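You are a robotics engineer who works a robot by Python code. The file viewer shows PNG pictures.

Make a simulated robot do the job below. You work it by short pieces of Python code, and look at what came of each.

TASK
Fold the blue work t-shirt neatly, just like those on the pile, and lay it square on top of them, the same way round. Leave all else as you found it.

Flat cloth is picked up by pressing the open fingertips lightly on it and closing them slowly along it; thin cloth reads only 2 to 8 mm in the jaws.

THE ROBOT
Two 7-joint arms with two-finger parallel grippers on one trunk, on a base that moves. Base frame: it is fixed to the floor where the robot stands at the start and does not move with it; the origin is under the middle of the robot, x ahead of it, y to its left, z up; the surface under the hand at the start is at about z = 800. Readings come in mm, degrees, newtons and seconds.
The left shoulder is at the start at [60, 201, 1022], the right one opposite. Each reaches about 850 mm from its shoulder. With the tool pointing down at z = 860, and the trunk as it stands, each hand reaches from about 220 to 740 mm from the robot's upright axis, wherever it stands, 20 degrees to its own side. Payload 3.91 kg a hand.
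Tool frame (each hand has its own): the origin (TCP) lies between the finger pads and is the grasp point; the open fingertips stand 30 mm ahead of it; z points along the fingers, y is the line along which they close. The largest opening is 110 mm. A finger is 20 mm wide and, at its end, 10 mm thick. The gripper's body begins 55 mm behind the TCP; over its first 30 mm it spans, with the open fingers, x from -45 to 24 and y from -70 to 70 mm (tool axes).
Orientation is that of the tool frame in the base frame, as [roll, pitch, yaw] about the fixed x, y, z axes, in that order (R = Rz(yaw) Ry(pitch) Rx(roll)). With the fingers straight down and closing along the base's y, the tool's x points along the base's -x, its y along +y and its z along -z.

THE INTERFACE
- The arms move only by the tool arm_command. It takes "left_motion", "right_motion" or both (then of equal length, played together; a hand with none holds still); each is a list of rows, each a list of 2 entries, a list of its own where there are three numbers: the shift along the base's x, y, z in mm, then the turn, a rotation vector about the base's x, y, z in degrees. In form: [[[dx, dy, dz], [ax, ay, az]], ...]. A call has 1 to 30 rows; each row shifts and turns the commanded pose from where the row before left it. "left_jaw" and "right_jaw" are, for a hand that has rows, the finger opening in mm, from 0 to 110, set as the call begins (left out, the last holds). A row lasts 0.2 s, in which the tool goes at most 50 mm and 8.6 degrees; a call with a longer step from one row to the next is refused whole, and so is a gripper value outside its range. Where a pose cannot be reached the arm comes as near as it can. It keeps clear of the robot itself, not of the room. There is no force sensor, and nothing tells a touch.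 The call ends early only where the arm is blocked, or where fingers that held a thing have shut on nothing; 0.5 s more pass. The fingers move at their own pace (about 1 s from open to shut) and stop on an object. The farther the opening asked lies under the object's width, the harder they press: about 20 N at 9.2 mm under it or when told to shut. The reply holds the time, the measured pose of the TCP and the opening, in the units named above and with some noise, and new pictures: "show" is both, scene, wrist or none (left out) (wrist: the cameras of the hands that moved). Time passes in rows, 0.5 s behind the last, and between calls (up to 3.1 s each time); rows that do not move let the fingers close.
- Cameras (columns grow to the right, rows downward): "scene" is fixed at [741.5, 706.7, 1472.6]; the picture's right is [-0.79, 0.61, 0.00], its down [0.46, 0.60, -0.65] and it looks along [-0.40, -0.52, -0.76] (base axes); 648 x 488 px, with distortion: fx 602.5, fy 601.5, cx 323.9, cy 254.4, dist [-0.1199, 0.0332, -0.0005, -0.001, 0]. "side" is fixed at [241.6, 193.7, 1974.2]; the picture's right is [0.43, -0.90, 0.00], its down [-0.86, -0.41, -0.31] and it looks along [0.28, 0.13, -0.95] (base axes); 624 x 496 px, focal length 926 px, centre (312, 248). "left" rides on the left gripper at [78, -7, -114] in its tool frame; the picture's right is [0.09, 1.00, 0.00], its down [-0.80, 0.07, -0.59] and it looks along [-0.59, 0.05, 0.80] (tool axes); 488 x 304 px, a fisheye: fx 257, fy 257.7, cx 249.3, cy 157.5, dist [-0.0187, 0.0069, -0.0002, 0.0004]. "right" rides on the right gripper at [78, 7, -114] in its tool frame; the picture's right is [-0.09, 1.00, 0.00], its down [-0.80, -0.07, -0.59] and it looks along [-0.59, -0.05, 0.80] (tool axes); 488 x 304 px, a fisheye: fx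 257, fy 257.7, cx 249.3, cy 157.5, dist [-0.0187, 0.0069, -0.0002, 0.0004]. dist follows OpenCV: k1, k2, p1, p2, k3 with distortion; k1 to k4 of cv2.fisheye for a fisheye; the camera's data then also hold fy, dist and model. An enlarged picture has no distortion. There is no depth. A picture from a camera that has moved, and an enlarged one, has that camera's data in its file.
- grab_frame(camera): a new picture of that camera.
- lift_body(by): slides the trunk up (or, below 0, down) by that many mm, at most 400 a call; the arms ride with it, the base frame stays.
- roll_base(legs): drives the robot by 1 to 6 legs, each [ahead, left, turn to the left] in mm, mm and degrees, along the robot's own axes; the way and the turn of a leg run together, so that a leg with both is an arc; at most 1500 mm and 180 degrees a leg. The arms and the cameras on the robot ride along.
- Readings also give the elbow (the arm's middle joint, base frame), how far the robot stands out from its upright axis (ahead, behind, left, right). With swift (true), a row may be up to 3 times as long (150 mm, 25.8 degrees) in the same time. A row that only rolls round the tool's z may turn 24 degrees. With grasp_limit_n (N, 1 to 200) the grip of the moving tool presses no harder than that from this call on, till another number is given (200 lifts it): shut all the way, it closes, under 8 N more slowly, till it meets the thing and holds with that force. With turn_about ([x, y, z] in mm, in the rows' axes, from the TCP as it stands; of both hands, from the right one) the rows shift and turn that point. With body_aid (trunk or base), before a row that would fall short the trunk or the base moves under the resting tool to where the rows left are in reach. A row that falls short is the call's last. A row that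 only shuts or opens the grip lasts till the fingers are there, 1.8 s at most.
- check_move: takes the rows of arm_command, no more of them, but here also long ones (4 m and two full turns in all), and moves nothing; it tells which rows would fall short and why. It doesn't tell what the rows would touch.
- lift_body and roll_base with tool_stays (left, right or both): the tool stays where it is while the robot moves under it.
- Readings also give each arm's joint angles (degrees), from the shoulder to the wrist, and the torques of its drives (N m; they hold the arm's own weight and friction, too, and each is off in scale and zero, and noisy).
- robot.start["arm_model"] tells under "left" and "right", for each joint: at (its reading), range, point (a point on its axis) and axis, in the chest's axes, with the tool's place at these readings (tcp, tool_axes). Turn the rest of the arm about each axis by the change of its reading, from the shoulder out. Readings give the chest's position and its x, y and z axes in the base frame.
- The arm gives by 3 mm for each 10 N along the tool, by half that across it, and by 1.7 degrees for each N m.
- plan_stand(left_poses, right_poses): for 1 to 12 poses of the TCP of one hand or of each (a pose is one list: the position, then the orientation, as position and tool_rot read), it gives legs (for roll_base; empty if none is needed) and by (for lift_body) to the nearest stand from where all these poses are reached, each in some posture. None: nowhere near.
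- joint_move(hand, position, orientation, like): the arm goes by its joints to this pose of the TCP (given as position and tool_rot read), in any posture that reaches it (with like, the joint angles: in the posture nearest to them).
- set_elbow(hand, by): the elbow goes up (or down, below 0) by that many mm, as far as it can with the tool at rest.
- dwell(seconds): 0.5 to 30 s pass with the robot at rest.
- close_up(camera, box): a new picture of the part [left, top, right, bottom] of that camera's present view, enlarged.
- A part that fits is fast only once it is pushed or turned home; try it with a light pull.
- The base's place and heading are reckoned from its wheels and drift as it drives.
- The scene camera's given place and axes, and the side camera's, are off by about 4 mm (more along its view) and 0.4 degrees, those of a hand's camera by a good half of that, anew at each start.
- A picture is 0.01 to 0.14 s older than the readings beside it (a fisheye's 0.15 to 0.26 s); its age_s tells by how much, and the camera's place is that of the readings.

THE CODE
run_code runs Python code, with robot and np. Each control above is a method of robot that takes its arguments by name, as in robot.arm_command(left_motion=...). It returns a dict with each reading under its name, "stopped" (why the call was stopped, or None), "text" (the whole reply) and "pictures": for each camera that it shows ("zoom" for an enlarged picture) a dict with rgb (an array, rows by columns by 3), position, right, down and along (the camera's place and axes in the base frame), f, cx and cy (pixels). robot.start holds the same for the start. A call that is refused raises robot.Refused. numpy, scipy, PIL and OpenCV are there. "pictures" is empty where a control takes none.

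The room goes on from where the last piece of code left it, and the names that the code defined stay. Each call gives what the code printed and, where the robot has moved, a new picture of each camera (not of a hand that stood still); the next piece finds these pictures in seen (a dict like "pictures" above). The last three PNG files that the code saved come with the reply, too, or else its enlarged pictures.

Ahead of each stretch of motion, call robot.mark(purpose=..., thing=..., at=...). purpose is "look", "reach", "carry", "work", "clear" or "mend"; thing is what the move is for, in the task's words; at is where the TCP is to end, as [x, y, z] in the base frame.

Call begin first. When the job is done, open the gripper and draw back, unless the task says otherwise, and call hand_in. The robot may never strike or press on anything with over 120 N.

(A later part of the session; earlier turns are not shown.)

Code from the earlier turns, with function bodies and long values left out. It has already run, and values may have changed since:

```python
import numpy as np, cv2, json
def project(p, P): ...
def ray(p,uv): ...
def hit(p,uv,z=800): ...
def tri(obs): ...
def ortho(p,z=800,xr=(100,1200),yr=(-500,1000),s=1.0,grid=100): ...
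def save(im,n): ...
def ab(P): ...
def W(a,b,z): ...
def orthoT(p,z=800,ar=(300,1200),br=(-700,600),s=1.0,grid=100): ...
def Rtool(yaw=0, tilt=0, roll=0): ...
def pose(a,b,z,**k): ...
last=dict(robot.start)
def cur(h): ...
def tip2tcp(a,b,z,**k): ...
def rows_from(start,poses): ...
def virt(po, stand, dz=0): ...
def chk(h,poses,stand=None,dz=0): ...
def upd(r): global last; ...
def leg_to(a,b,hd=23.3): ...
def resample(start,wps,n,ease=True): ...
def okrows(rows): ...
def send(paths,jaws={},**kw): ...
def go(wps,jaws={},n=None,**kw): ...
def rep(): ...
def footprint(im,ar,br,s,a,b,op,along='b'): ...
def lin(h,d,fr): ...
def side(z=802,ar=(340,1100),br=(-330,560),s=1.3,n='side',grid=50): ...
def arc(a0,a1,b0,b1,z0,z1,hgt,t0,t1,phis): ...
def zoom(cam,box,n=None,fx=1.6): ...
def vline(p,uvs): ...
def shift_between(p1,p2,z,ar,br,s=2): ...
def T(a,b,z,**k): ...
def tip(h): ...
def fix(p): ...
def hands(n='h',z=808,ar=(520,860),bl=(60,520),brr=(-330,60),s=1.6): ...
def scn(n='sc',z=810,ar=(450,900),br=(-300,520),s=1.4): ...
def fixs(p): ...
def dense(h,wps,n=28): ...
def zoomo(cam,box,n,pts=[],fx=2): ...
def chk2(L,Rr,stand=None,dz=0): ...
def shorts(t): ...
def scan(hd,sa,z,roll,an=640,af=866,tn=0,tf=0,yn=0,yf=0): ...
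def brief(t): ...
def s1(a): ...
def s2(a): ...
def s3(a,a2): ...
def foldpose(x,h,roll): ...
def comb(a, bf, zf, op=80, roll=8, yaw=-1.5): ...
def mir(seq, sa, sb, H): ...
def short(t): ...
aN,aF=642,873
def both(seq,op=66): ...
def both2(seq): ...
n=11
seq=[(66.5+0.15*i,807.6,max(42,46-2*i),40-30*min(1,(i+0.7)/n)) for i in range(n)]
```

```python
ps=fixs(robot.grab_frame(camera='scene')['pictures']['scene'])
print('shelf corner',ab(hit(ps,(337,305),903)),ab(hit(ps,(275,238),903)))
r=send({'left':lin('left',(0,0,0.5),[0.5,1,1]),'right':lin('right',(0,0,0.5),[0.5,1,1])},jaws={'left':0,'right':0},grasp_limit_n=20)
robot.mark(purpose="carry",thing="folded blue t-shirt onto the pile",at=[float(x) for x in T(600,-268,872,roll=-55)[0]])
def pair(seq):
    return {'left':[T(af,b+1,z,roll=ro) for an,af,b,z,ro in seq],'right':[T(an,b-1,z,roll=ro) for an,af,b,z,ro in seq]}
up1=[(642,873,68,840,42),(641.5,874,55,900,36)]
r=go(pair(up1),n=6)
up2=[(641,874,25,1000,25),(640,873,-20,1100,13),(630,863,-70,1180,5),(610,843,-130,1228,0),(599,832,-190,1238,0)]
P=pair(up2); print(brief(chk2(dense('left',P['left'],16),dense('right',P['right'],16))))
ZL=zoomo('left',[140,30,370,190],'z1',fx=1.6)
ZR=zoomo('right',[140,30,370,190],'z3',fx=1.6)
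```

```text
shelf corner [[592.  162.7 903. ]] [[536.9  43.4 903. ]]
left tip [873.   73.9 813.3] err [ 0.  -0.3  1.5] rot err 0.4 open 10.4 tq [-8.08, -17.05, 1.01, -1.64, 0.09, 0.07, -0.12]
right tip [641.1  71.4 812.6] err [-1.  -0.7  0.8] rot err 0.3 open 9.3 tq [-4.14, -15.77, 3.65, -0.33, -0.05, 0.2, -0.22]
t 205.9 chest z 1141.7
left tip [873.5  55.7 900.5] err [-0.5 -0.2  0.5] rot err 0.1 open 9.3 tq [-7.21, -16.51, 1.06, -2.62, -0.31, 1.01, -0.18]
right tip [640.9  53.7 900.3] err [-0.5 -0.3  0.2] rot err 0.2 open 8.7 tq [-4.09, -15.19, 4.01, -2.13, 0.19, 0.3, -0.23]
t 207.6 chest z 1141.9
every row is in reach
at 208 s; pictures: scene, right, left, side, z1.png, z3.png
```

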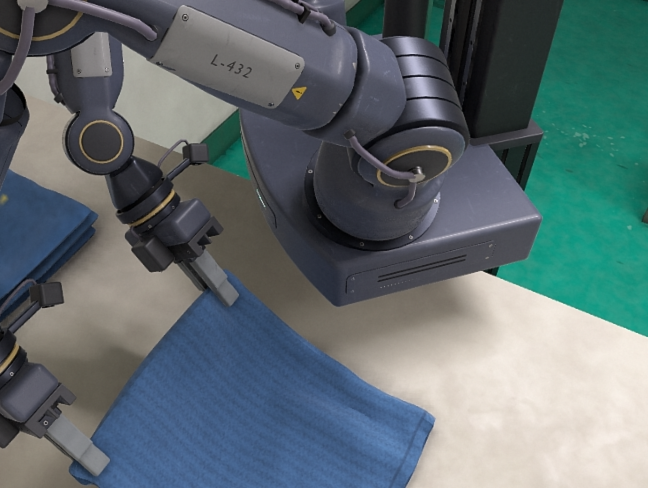

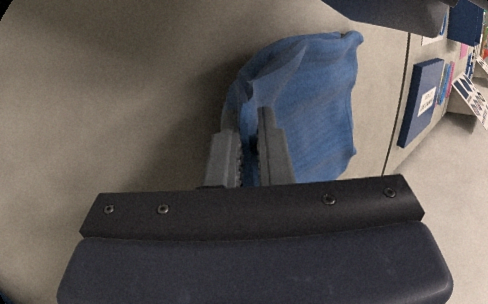

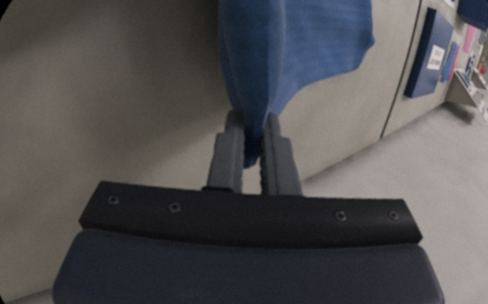

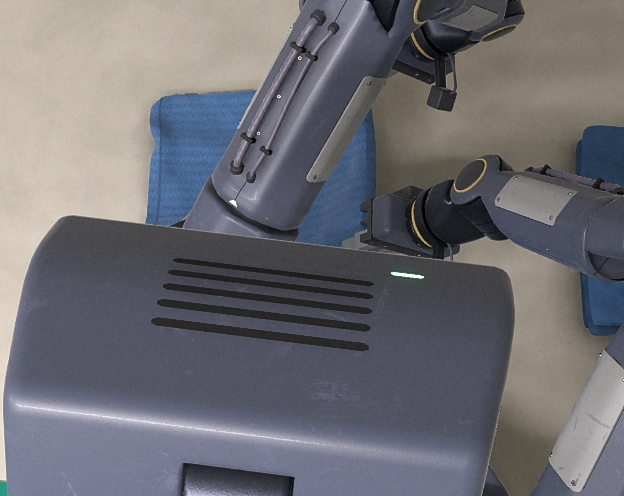

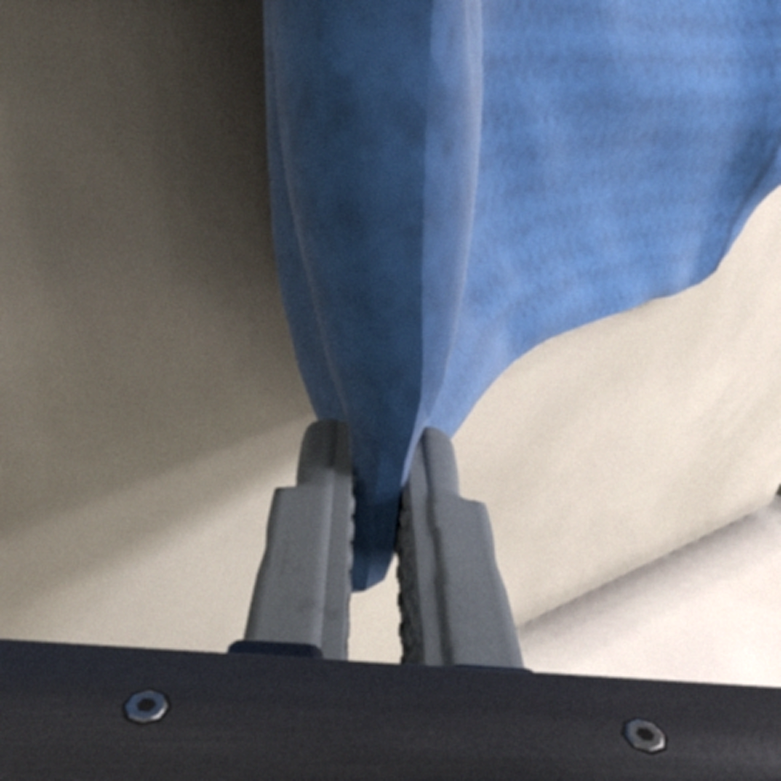

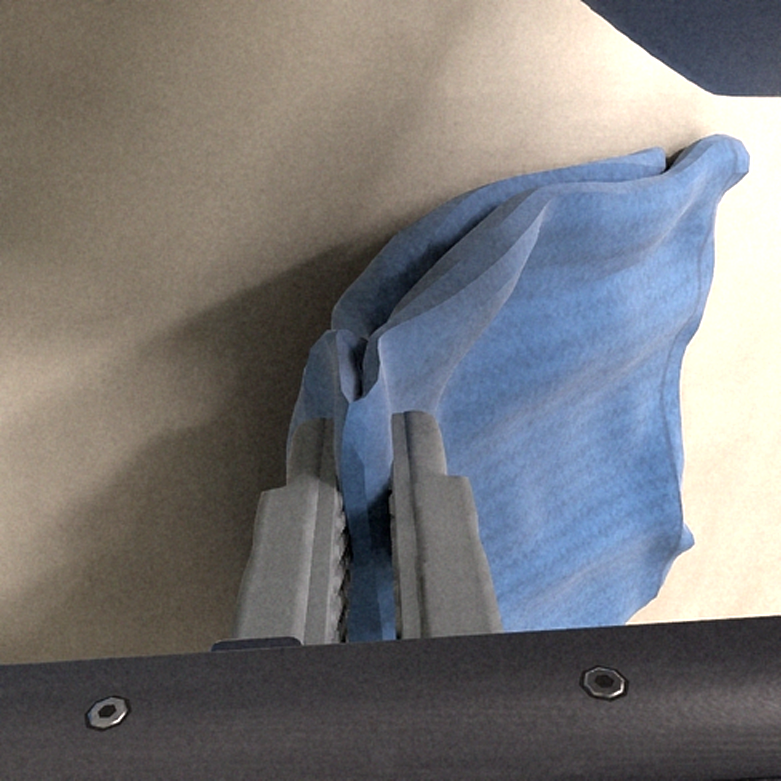

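```python
r=go(P,n=24)
ZL=zoomo('left',[140,10,370,190],'z1',fx=1.6)
ZR=zoomo('right',[140,10,370,190],'z3',fx=1.6)
z2=zoomo('scene',[0,0,260,340],'z2',fx=2)
```

```text
left tip [ 832.  -187.7 1238.1] err [-0.   1.2  0.1] rot err 0.3 open 9.0 tq [-7.84, -15.57, 2.26, -4.76, 0.04, 0.15, -0.05]
right tip [ 598.4 -190.2 1238.3] err [-0.5  0.8  0.3] rot err 0.2 open 8.4 tq [-3.35, -7.76, 1.87, -6.0, -0.14, -0.03, -0.18]
t 214.0 chest z 1142.0
at 215 s; pictures: scene, right, left, side, z1.png, z3.png, z2.png
```

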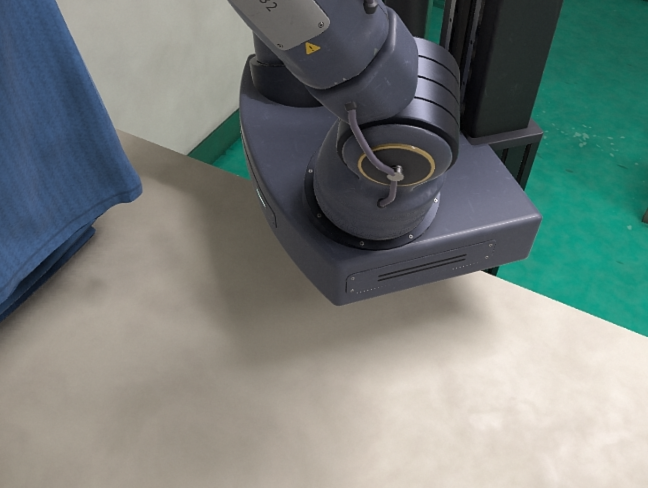

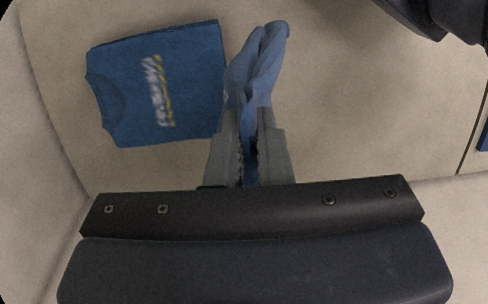

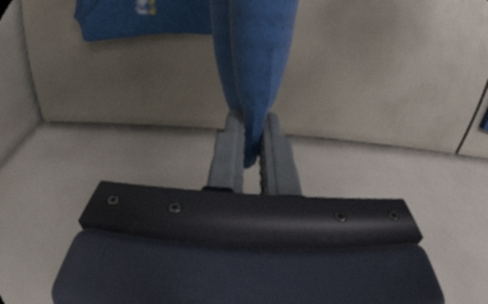

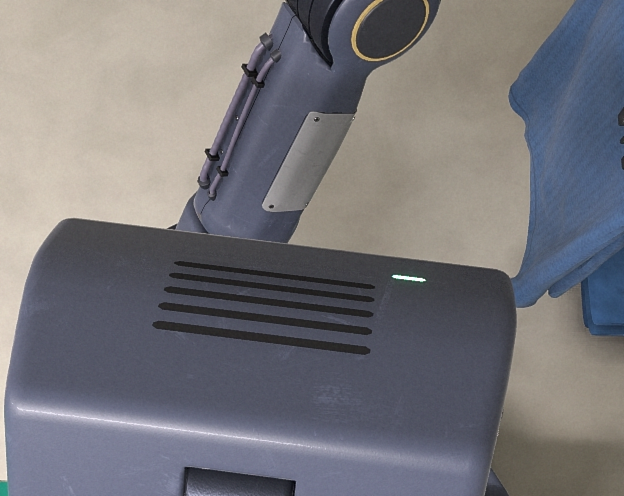

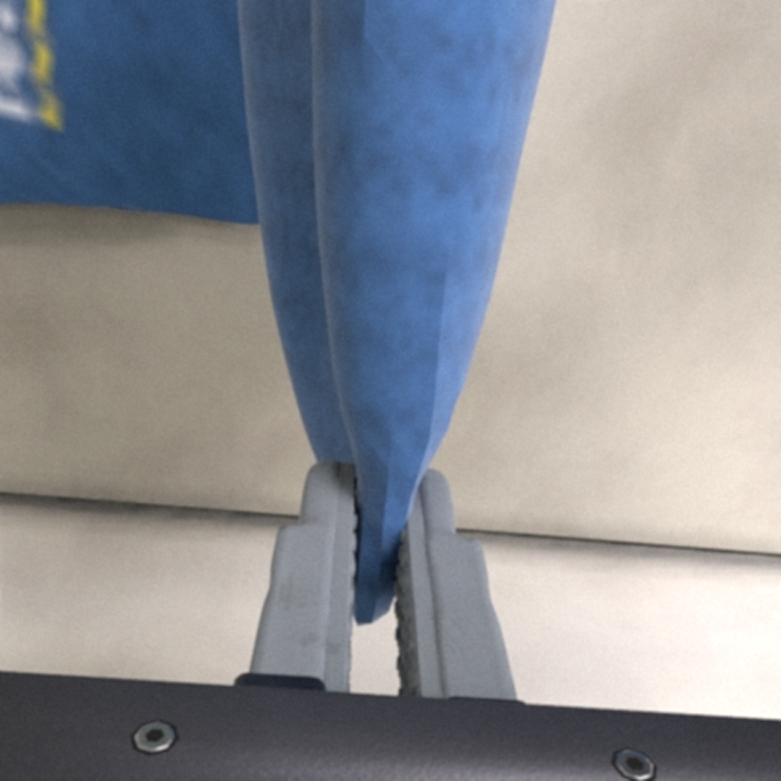

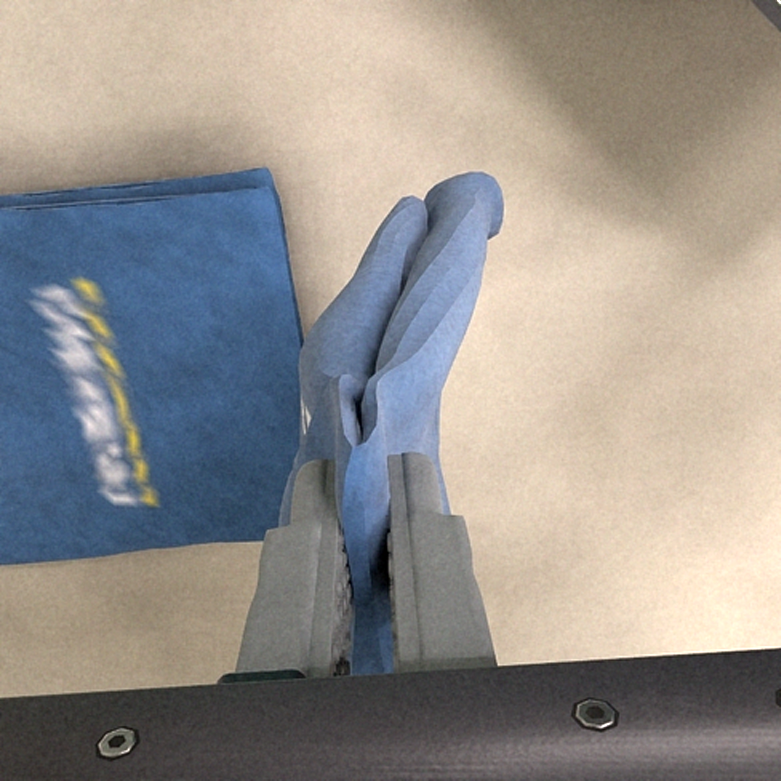

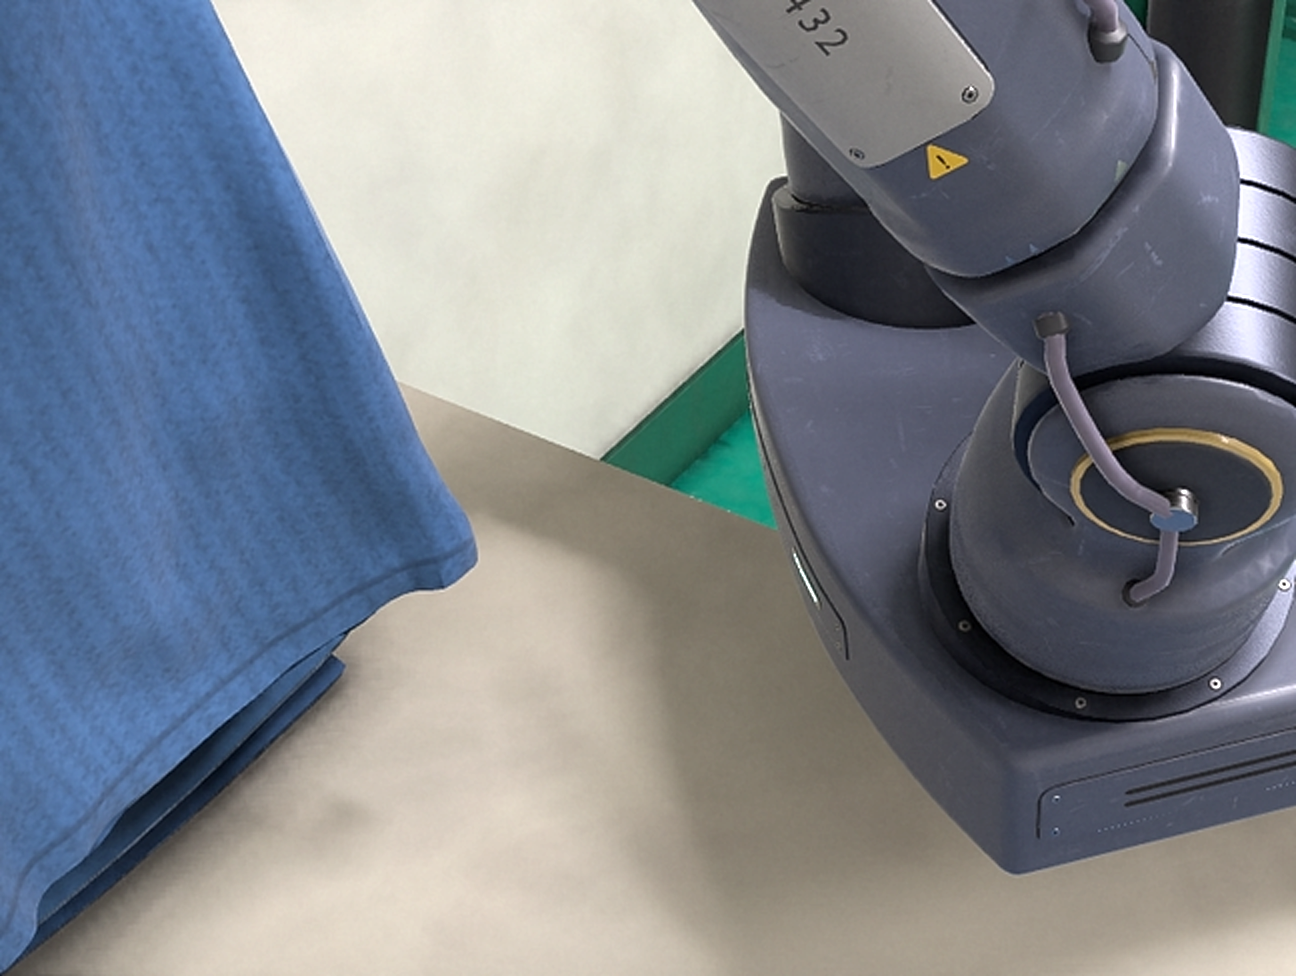

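```python
zr=fix(robot.close_up(camera='right',box=[70,10,240,160])['pictures']['zoom'])
save(np.clip(orthoT(zr,855,(540,900),(-640,-210),2.4,50).astype(float)*1.3,0,255).astype(np.uint8),'pile')
an,af=599,832
A_=[(an,af,-620,1236,0),(an,af,-650,1200,0),(an,af,-652,1135,0),(an,af,-625,1108,-2),(an,af,-560,1100,-6),(an,af,-480,1035,-15),(an,af,-440,1000,-21),(an,af,-400,965,-28)]
B_=[(an,af,-440,1000,-21),(an,af,-400,965,-28),(an,af,-330,915,-42),(an,af,-290,885,-52),(an,af,-273,874,-58),(an,af,-235,895,-58),(an,af,-225,960,-45)]
def ck(seq,st):
    P=pair(seq); return short(brief(chk2(P['left'],P['right'],stand=st)))
for H in (-44.5,-52):
  for sb in (-330,-300,-270,-240):
    print(H,sb,ck(A_,(333,sb,H)))
for sa in (300,333):
  for H in (-40,-44.5):
    for sb in (-20,10,40,70):
      print(sa,H,sb,ck(B_,(sa,sb,H)))
```

```text
-44.5 -330 OK
-44.5 -300 OK
-44.5 -270 OK
-44.5 -240 left 1, 2, 3  28.0
-52 -330 left 8  | right 8  20.0,20.0
-52 -300 right 8  13.0
-52 -270 OK
-52 -240 OK
300 -40 -20 OK
300 -40 10 OK
300 -40 40 OK
300 -40 70 left 1  20.0
300 -44.5 -20 OK
300 -44.5 10 OK
300 -44.5 40 OK
300 -44.5 70 OK
333 -40 -20 left 7  | right 6, 7  24.0,12.0
333 -40 10 OK
333 -40 40 OK
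333 -40 70 OK
333 -44.5 -20 right 6, 7  19.0
333 -44.5 10 OK
333 -44.5 40 OK
333 -44.5 70 OK
at 215 s; pictures: scene, side, pile.png
```

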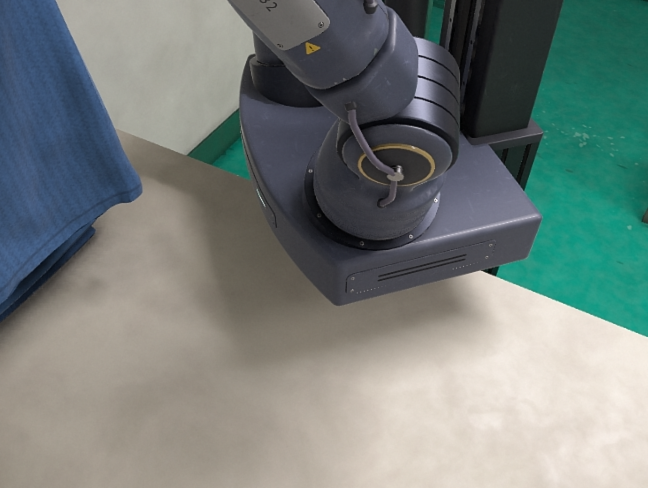

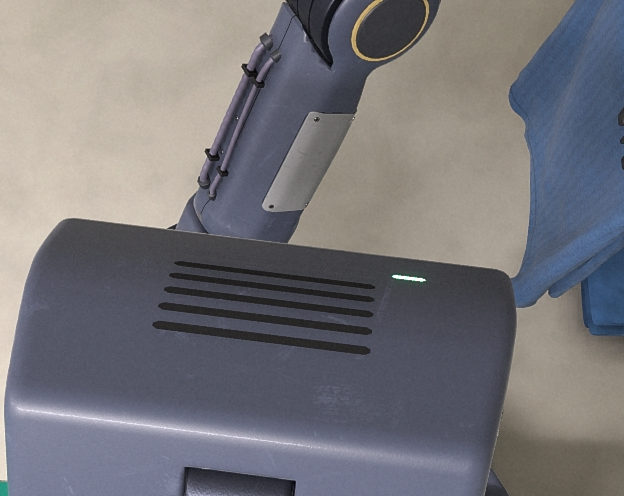

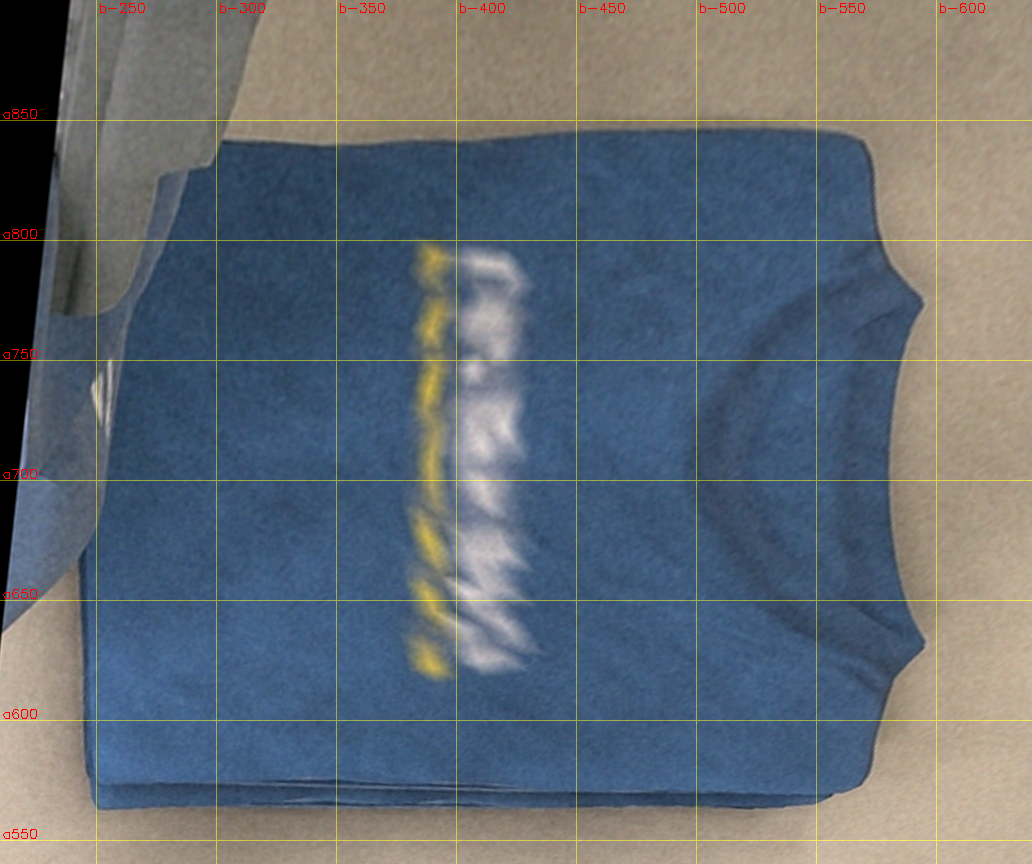

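```python
leg=leg_to(333,-295,hd=last['robot x, y, heading'][2]); print(leg)
r=upd(robot.roll_base(legs=[leg]))
print(r['stopped'])
print(last['robot x, y, heading'], ab(np.array(list(last['robot x, y, heading'][:2])+[0])))
CMD={h:cur(h) for h in ('left','right')}
rep()
l=fix(robot.grab_frame(camera='left')['pictures']['left']); rr=fix(robot.grab_frame(camera='right')['pictures']['right'])
zr=fix(robot.close_up(camera='right',box=[200,0,420,180])['pictures']['zoom'])
zl=fix(robot.close_up(camera='left',box=[200,0,420,120])['pictures']['zoom'])
save(np.clip(np.vstack([orthoT(zl,855,(760,900),(-640,-210),2.2,50),orthoT(zr,855,(540,900),(-640,-210),2.2,50)]).astype(float)*1.3,0,255).astype(np.uint8),'pile')
p=side(z=855,ar=(500,1000),br=(-340,0),s=2)
```

```text
[268.2952568290376, -271.33140569309353, 0.0]
None
[420.2, -131.1, -21.3] [ 334.1 -286.6    0. ]
left tip [ 829.5 -563.1 1238.8] err [0. 0. 0.] rot err 0.0 open 9.0 tq [-7.18, -15.1, 2.47, -4.76, 0.22, 0.18, -0.1]
right tip [ 595.7 -564.5 1238.8] err [0. 0. 0.] rot err 0.0 open 8.4 tq [-2.8, -7.99, 1.41, -5.94, -0.18, 0.01, -0.17]
t 217.4 chest z 1142.0
at 218 s; pictures: scene, right, left, side, pile.png, side.png
```

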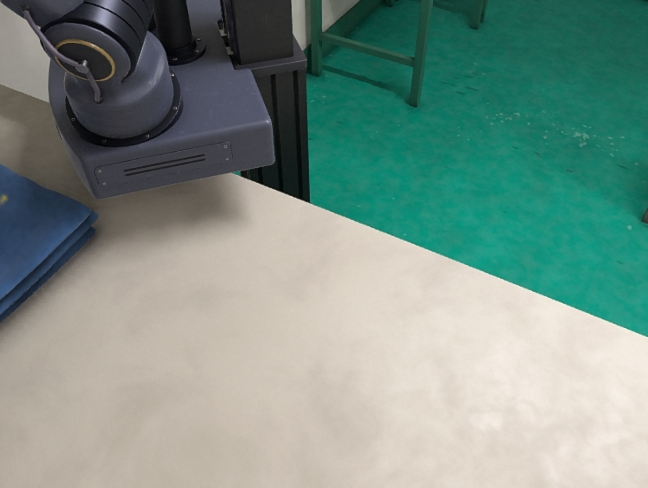

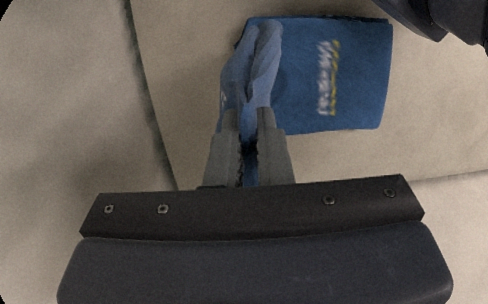

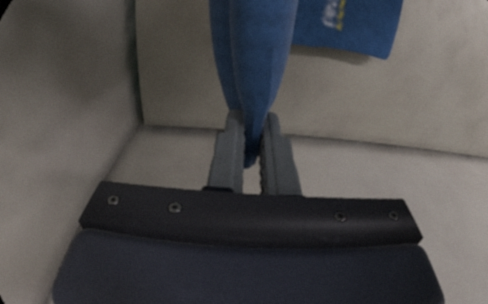

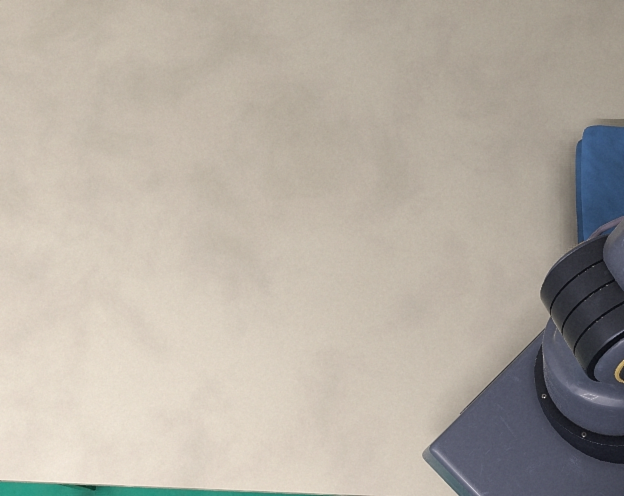

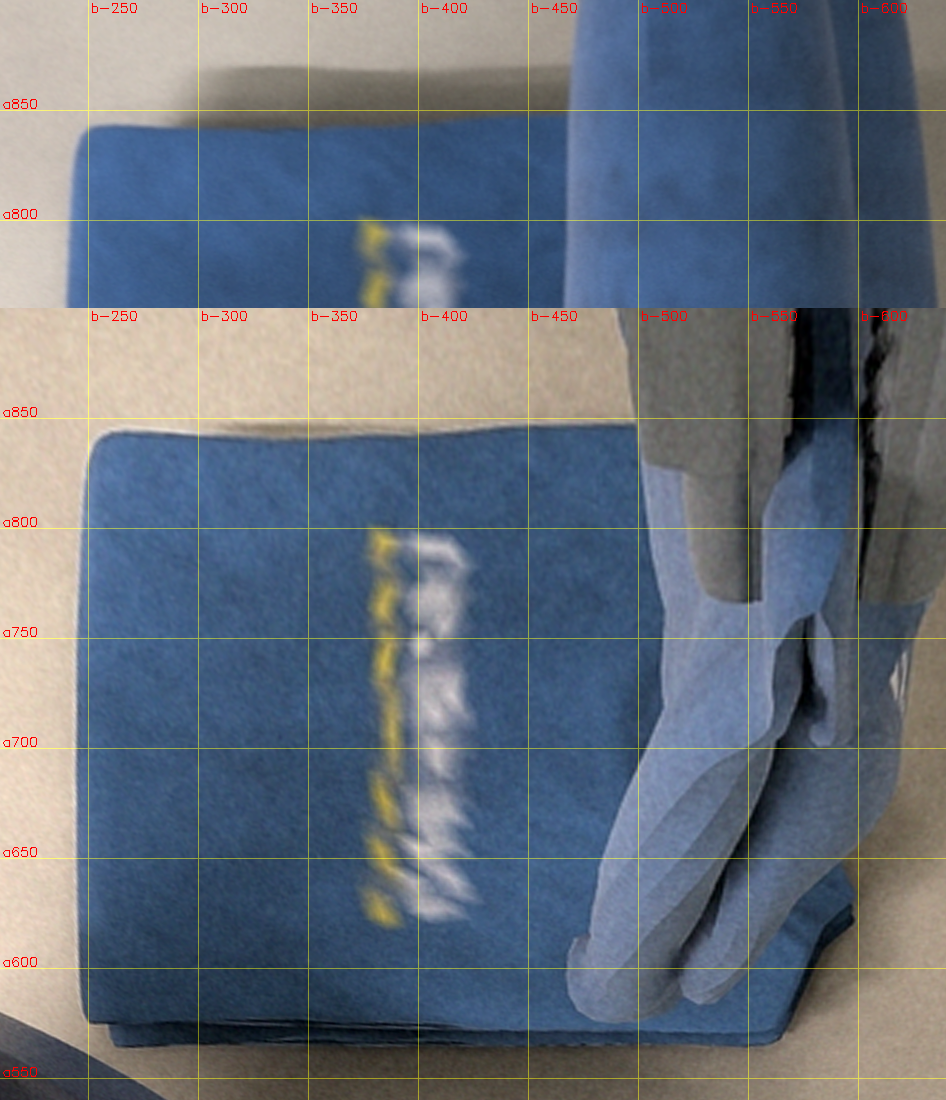

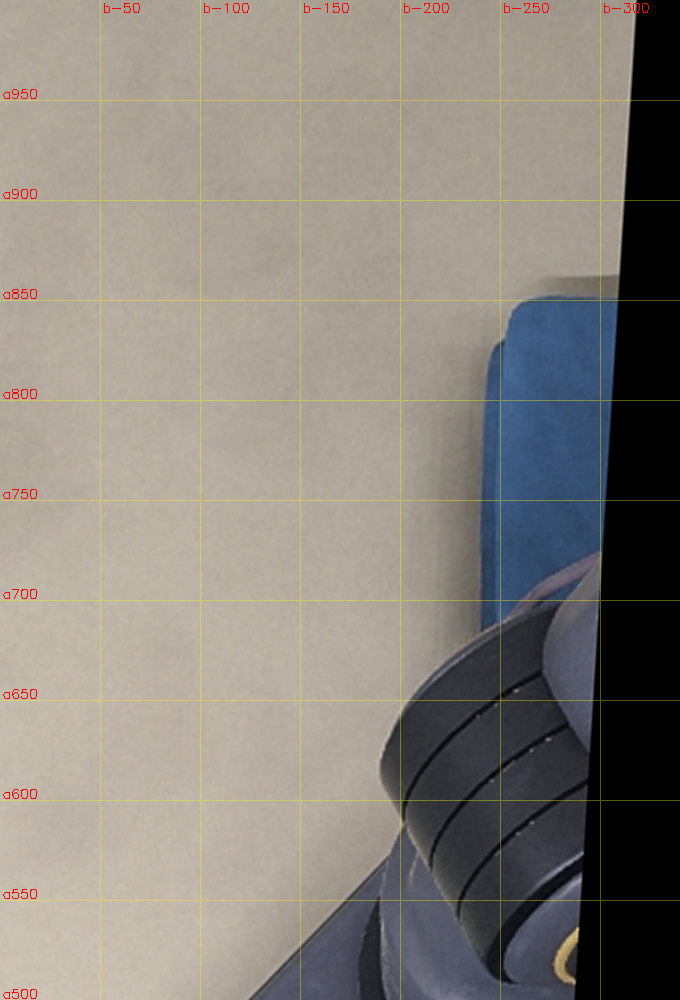

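```python
an,af=593,826
A1=[(an,af,-625,1236,-7),(an,af,-672,1200,-14),(an,af,-676,1145,-15),(an,af,-655,1112,-14),(an,af,-600,1104,-12)]
A2=[(an,af,-550,1090,-12),(an,af,-480,1035,-17),(an,af,-435,997,-23)]
P=pair(A1+A2); print(brief(chk2(dense('left',P['left'],24),dense('right',P['right'],24))))
```

```text
every row is in reach
at 220 s; pictures: scene, side
```

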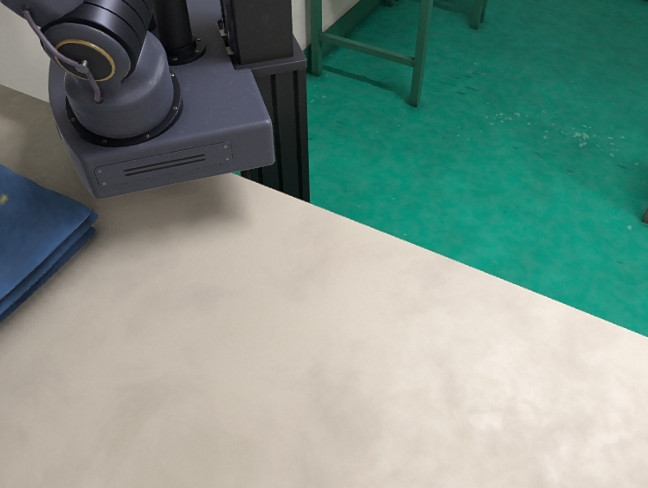

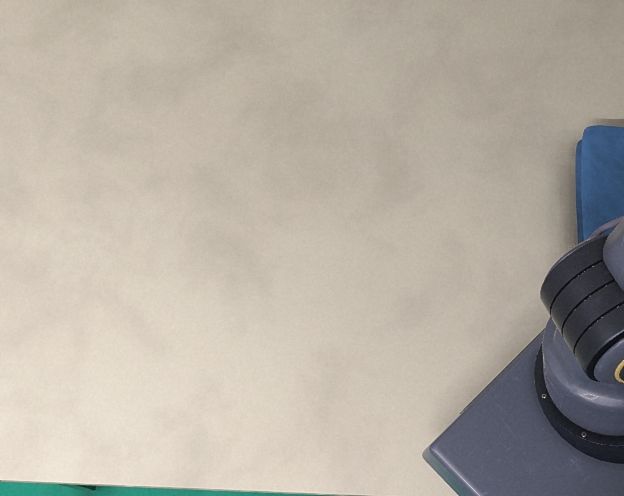

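```python
print(ab(np.array(last['right_elbow'])),ab(np.array(last['left_elbow'])))
r=go(pair(A1[:3]),n=12)
print(ab(np.array(last['right_elbow'])),ab(np.array(last['left_elbow'])))
ZL=zoomo('left',[150,0,400,180],'z1',fx=1.8)
ZR=zoomo('right',[150,0,400,180],'z3',fx=1.8)
```

```text
[ 286.9 -529.7 1471. ] [ 667.1 -309.1 1418. ]
left tip [ 826.5 -675.9 1143.7] err [ 0.5 -1.  -1.3] rot err 0.2 open 9.0 tq [-8.52, -19.14, 2.84, -4.81, 0.32, -0.2, -0.06]
right tip [ 592.4 -677.9 1144.1] err [-0.6 -0.9 -0.9] rot err 0.2 open 8.1 tq [-3.96, -9.31, 1.63, -5.57, -0.39, 0.0, -0.18]
t 222.9 chest z 1142.0
[ 305.5 -542.  1465. ] [ 682.6 -344.  1389. ]
at 223 s; pictures: scene, right, left, side, z1.png, z3.png
```

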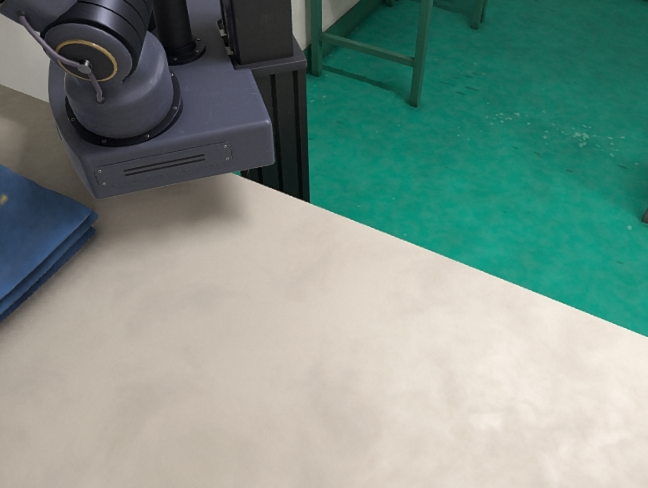

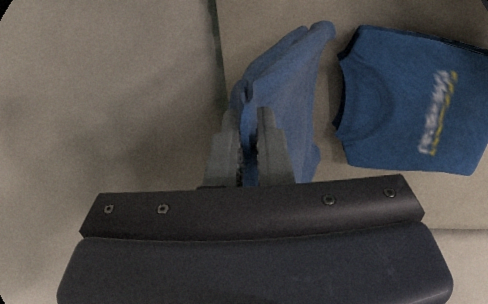

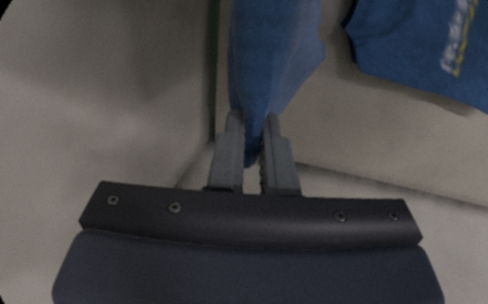

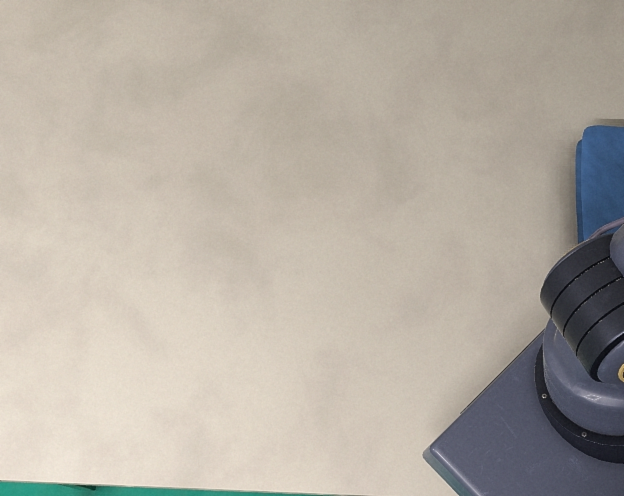

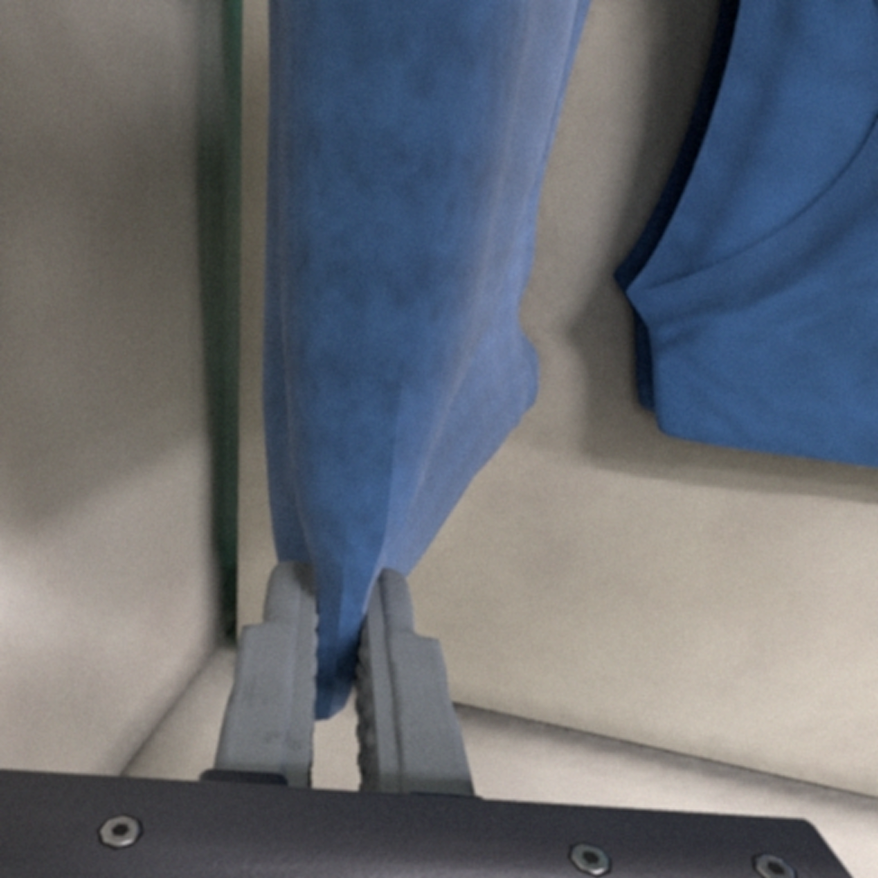

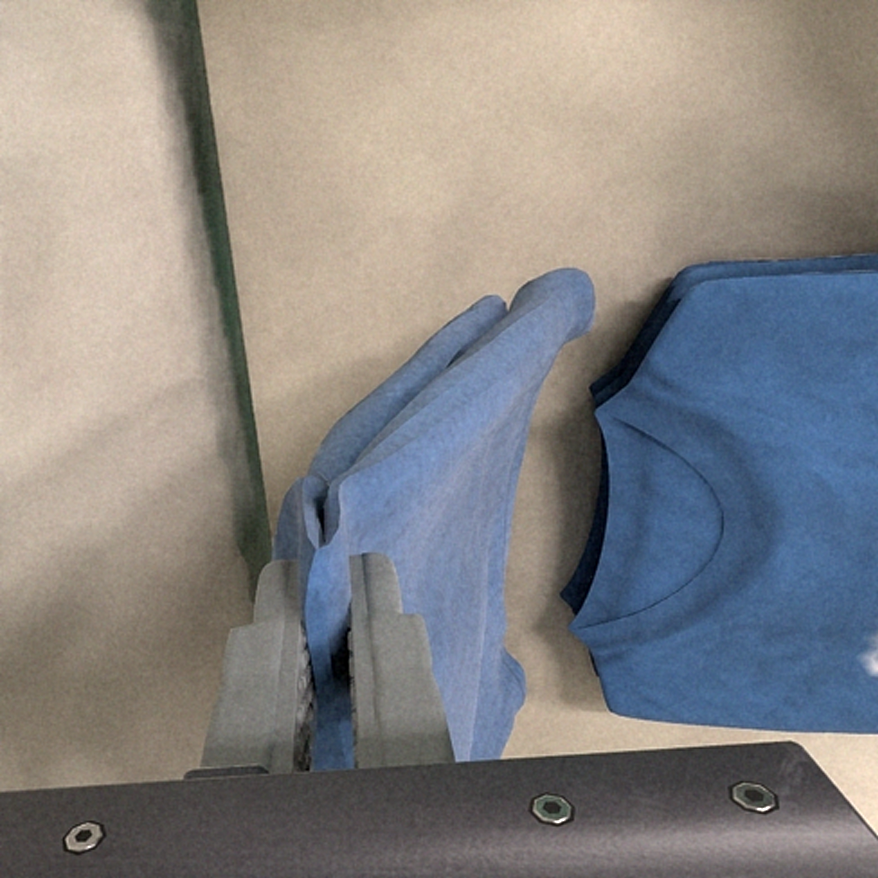

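```python
A1b=[(an,af,-668,1118,-15),(an,af,-640,1106,-14),(an,af,-590,1100,-12),(an,af,-540,1078,-13)]
r=go(pair(A1b),n=11)
ZL=zoomo('left',[150,0,400,180],'z1',fx=1.8)
ZR=zoomo('right',[150,0,400,180],'z3',fx=1.8)
```

```text
left tip [ 826.3 -539.  1077. ] err [ 0.5 -0.2 -0.9] rot err 0.4 open 9.0 tq [-6.75, -14.44, 3.17, -3.96, 0.21, -0.32, -0.01]
right tip [ 592.4 -541.3 1077.2] err [-0.7 -0.5 -0.7] rot err 0.5 open 8.1 tq [-3.43, -9.82, 1.17, -5.06, -0.32, -0.06, -0.16]
t 226.6 chest z 1142.3
at 227 s; pictures: scene, right, left, side, z1.png, z3.png
```

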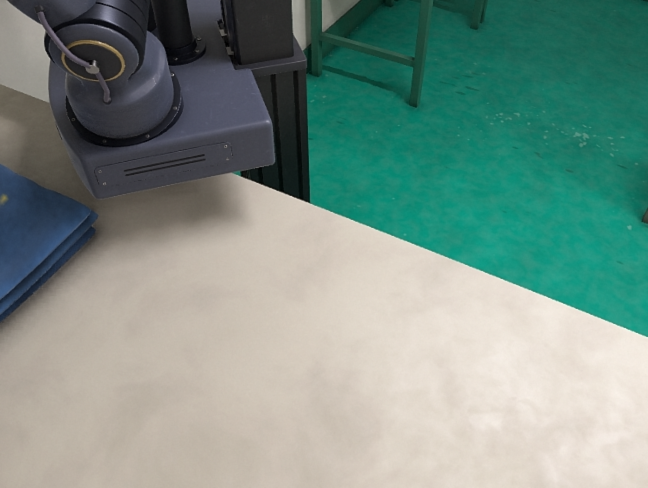

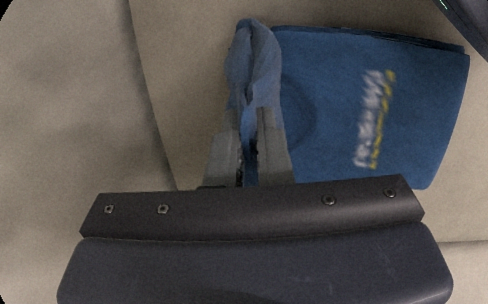

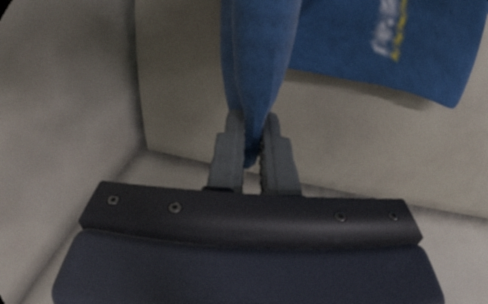

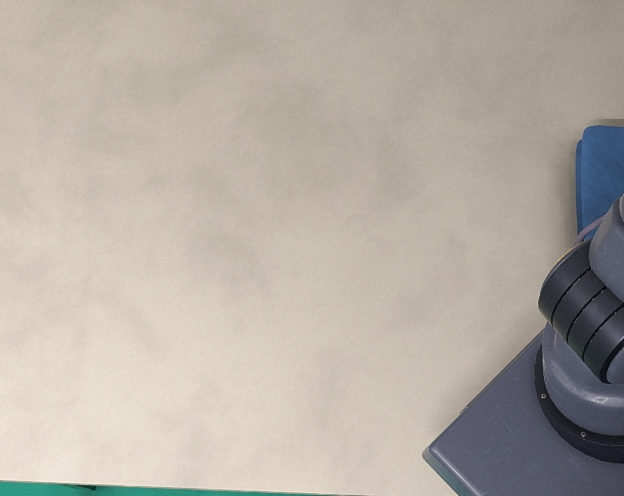

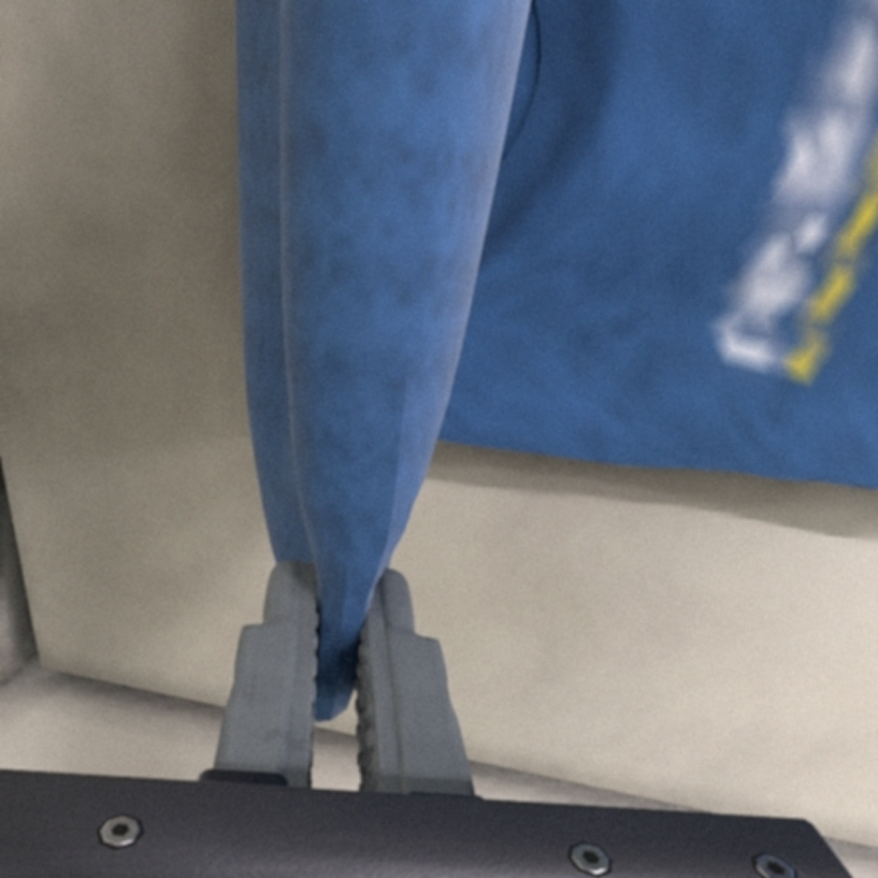

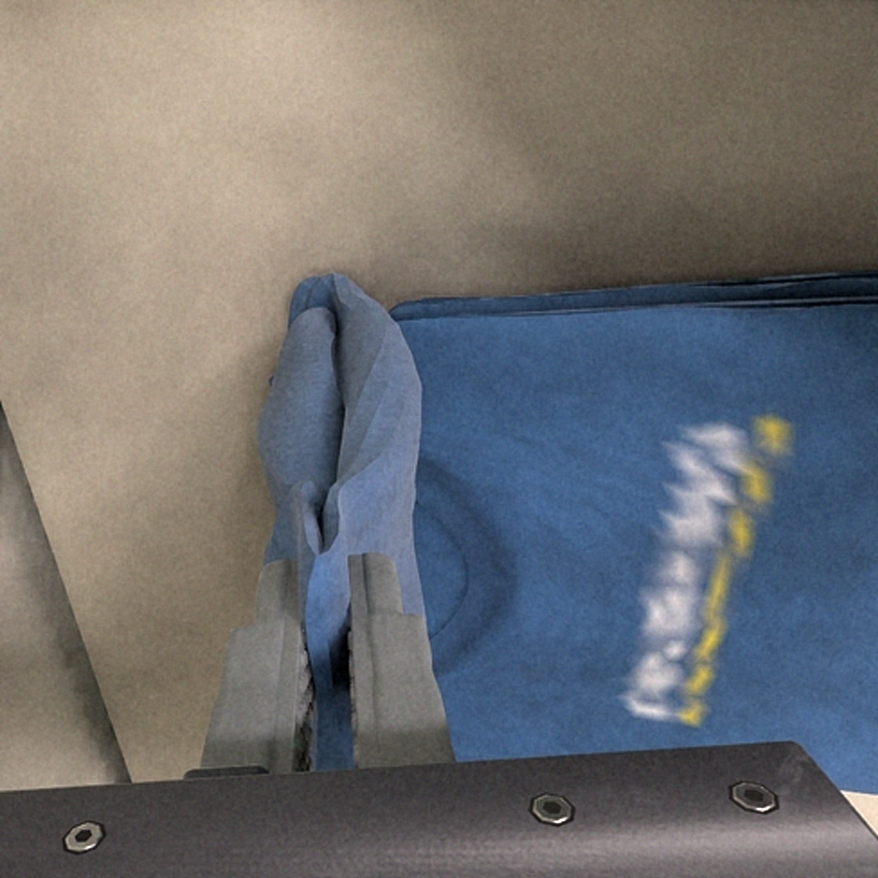

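```python
A2=[(an,af,-480,1045,-18),(an,af,-430,1002,-22)]
P=pair(A2); print(brief(chk2(P['left'],P['right'])))
r=go(P,n=8)
ZL=zoomo('left',[100,0,400,180],'z1',fx=1.8)
ZR=zoomo('right',[100,0,400,180],'z3',fx=1.8)
```

```text
every row is in reach
left tip [ 825.8 -429.2 1001.2] err [-0.1 -0.3 -0.8] rot err 0.2 open 9.0 tq [-4.93, -11.94, 3.59, -3.28, 0.37, -0.14, -0.07]
right tip [ 593.4 -431.3 1001.2] err [ 0.4 -0.3 -0.8] rot err 0.1 open 8.1 tq [-2.56, -12.11, -0.17, -3.56, -0.44, 0.21, -0.21]
t 229.9 chest z 1142.3
at 230 s; pictures: scene, right, left, side, z1.png, z3.png
```

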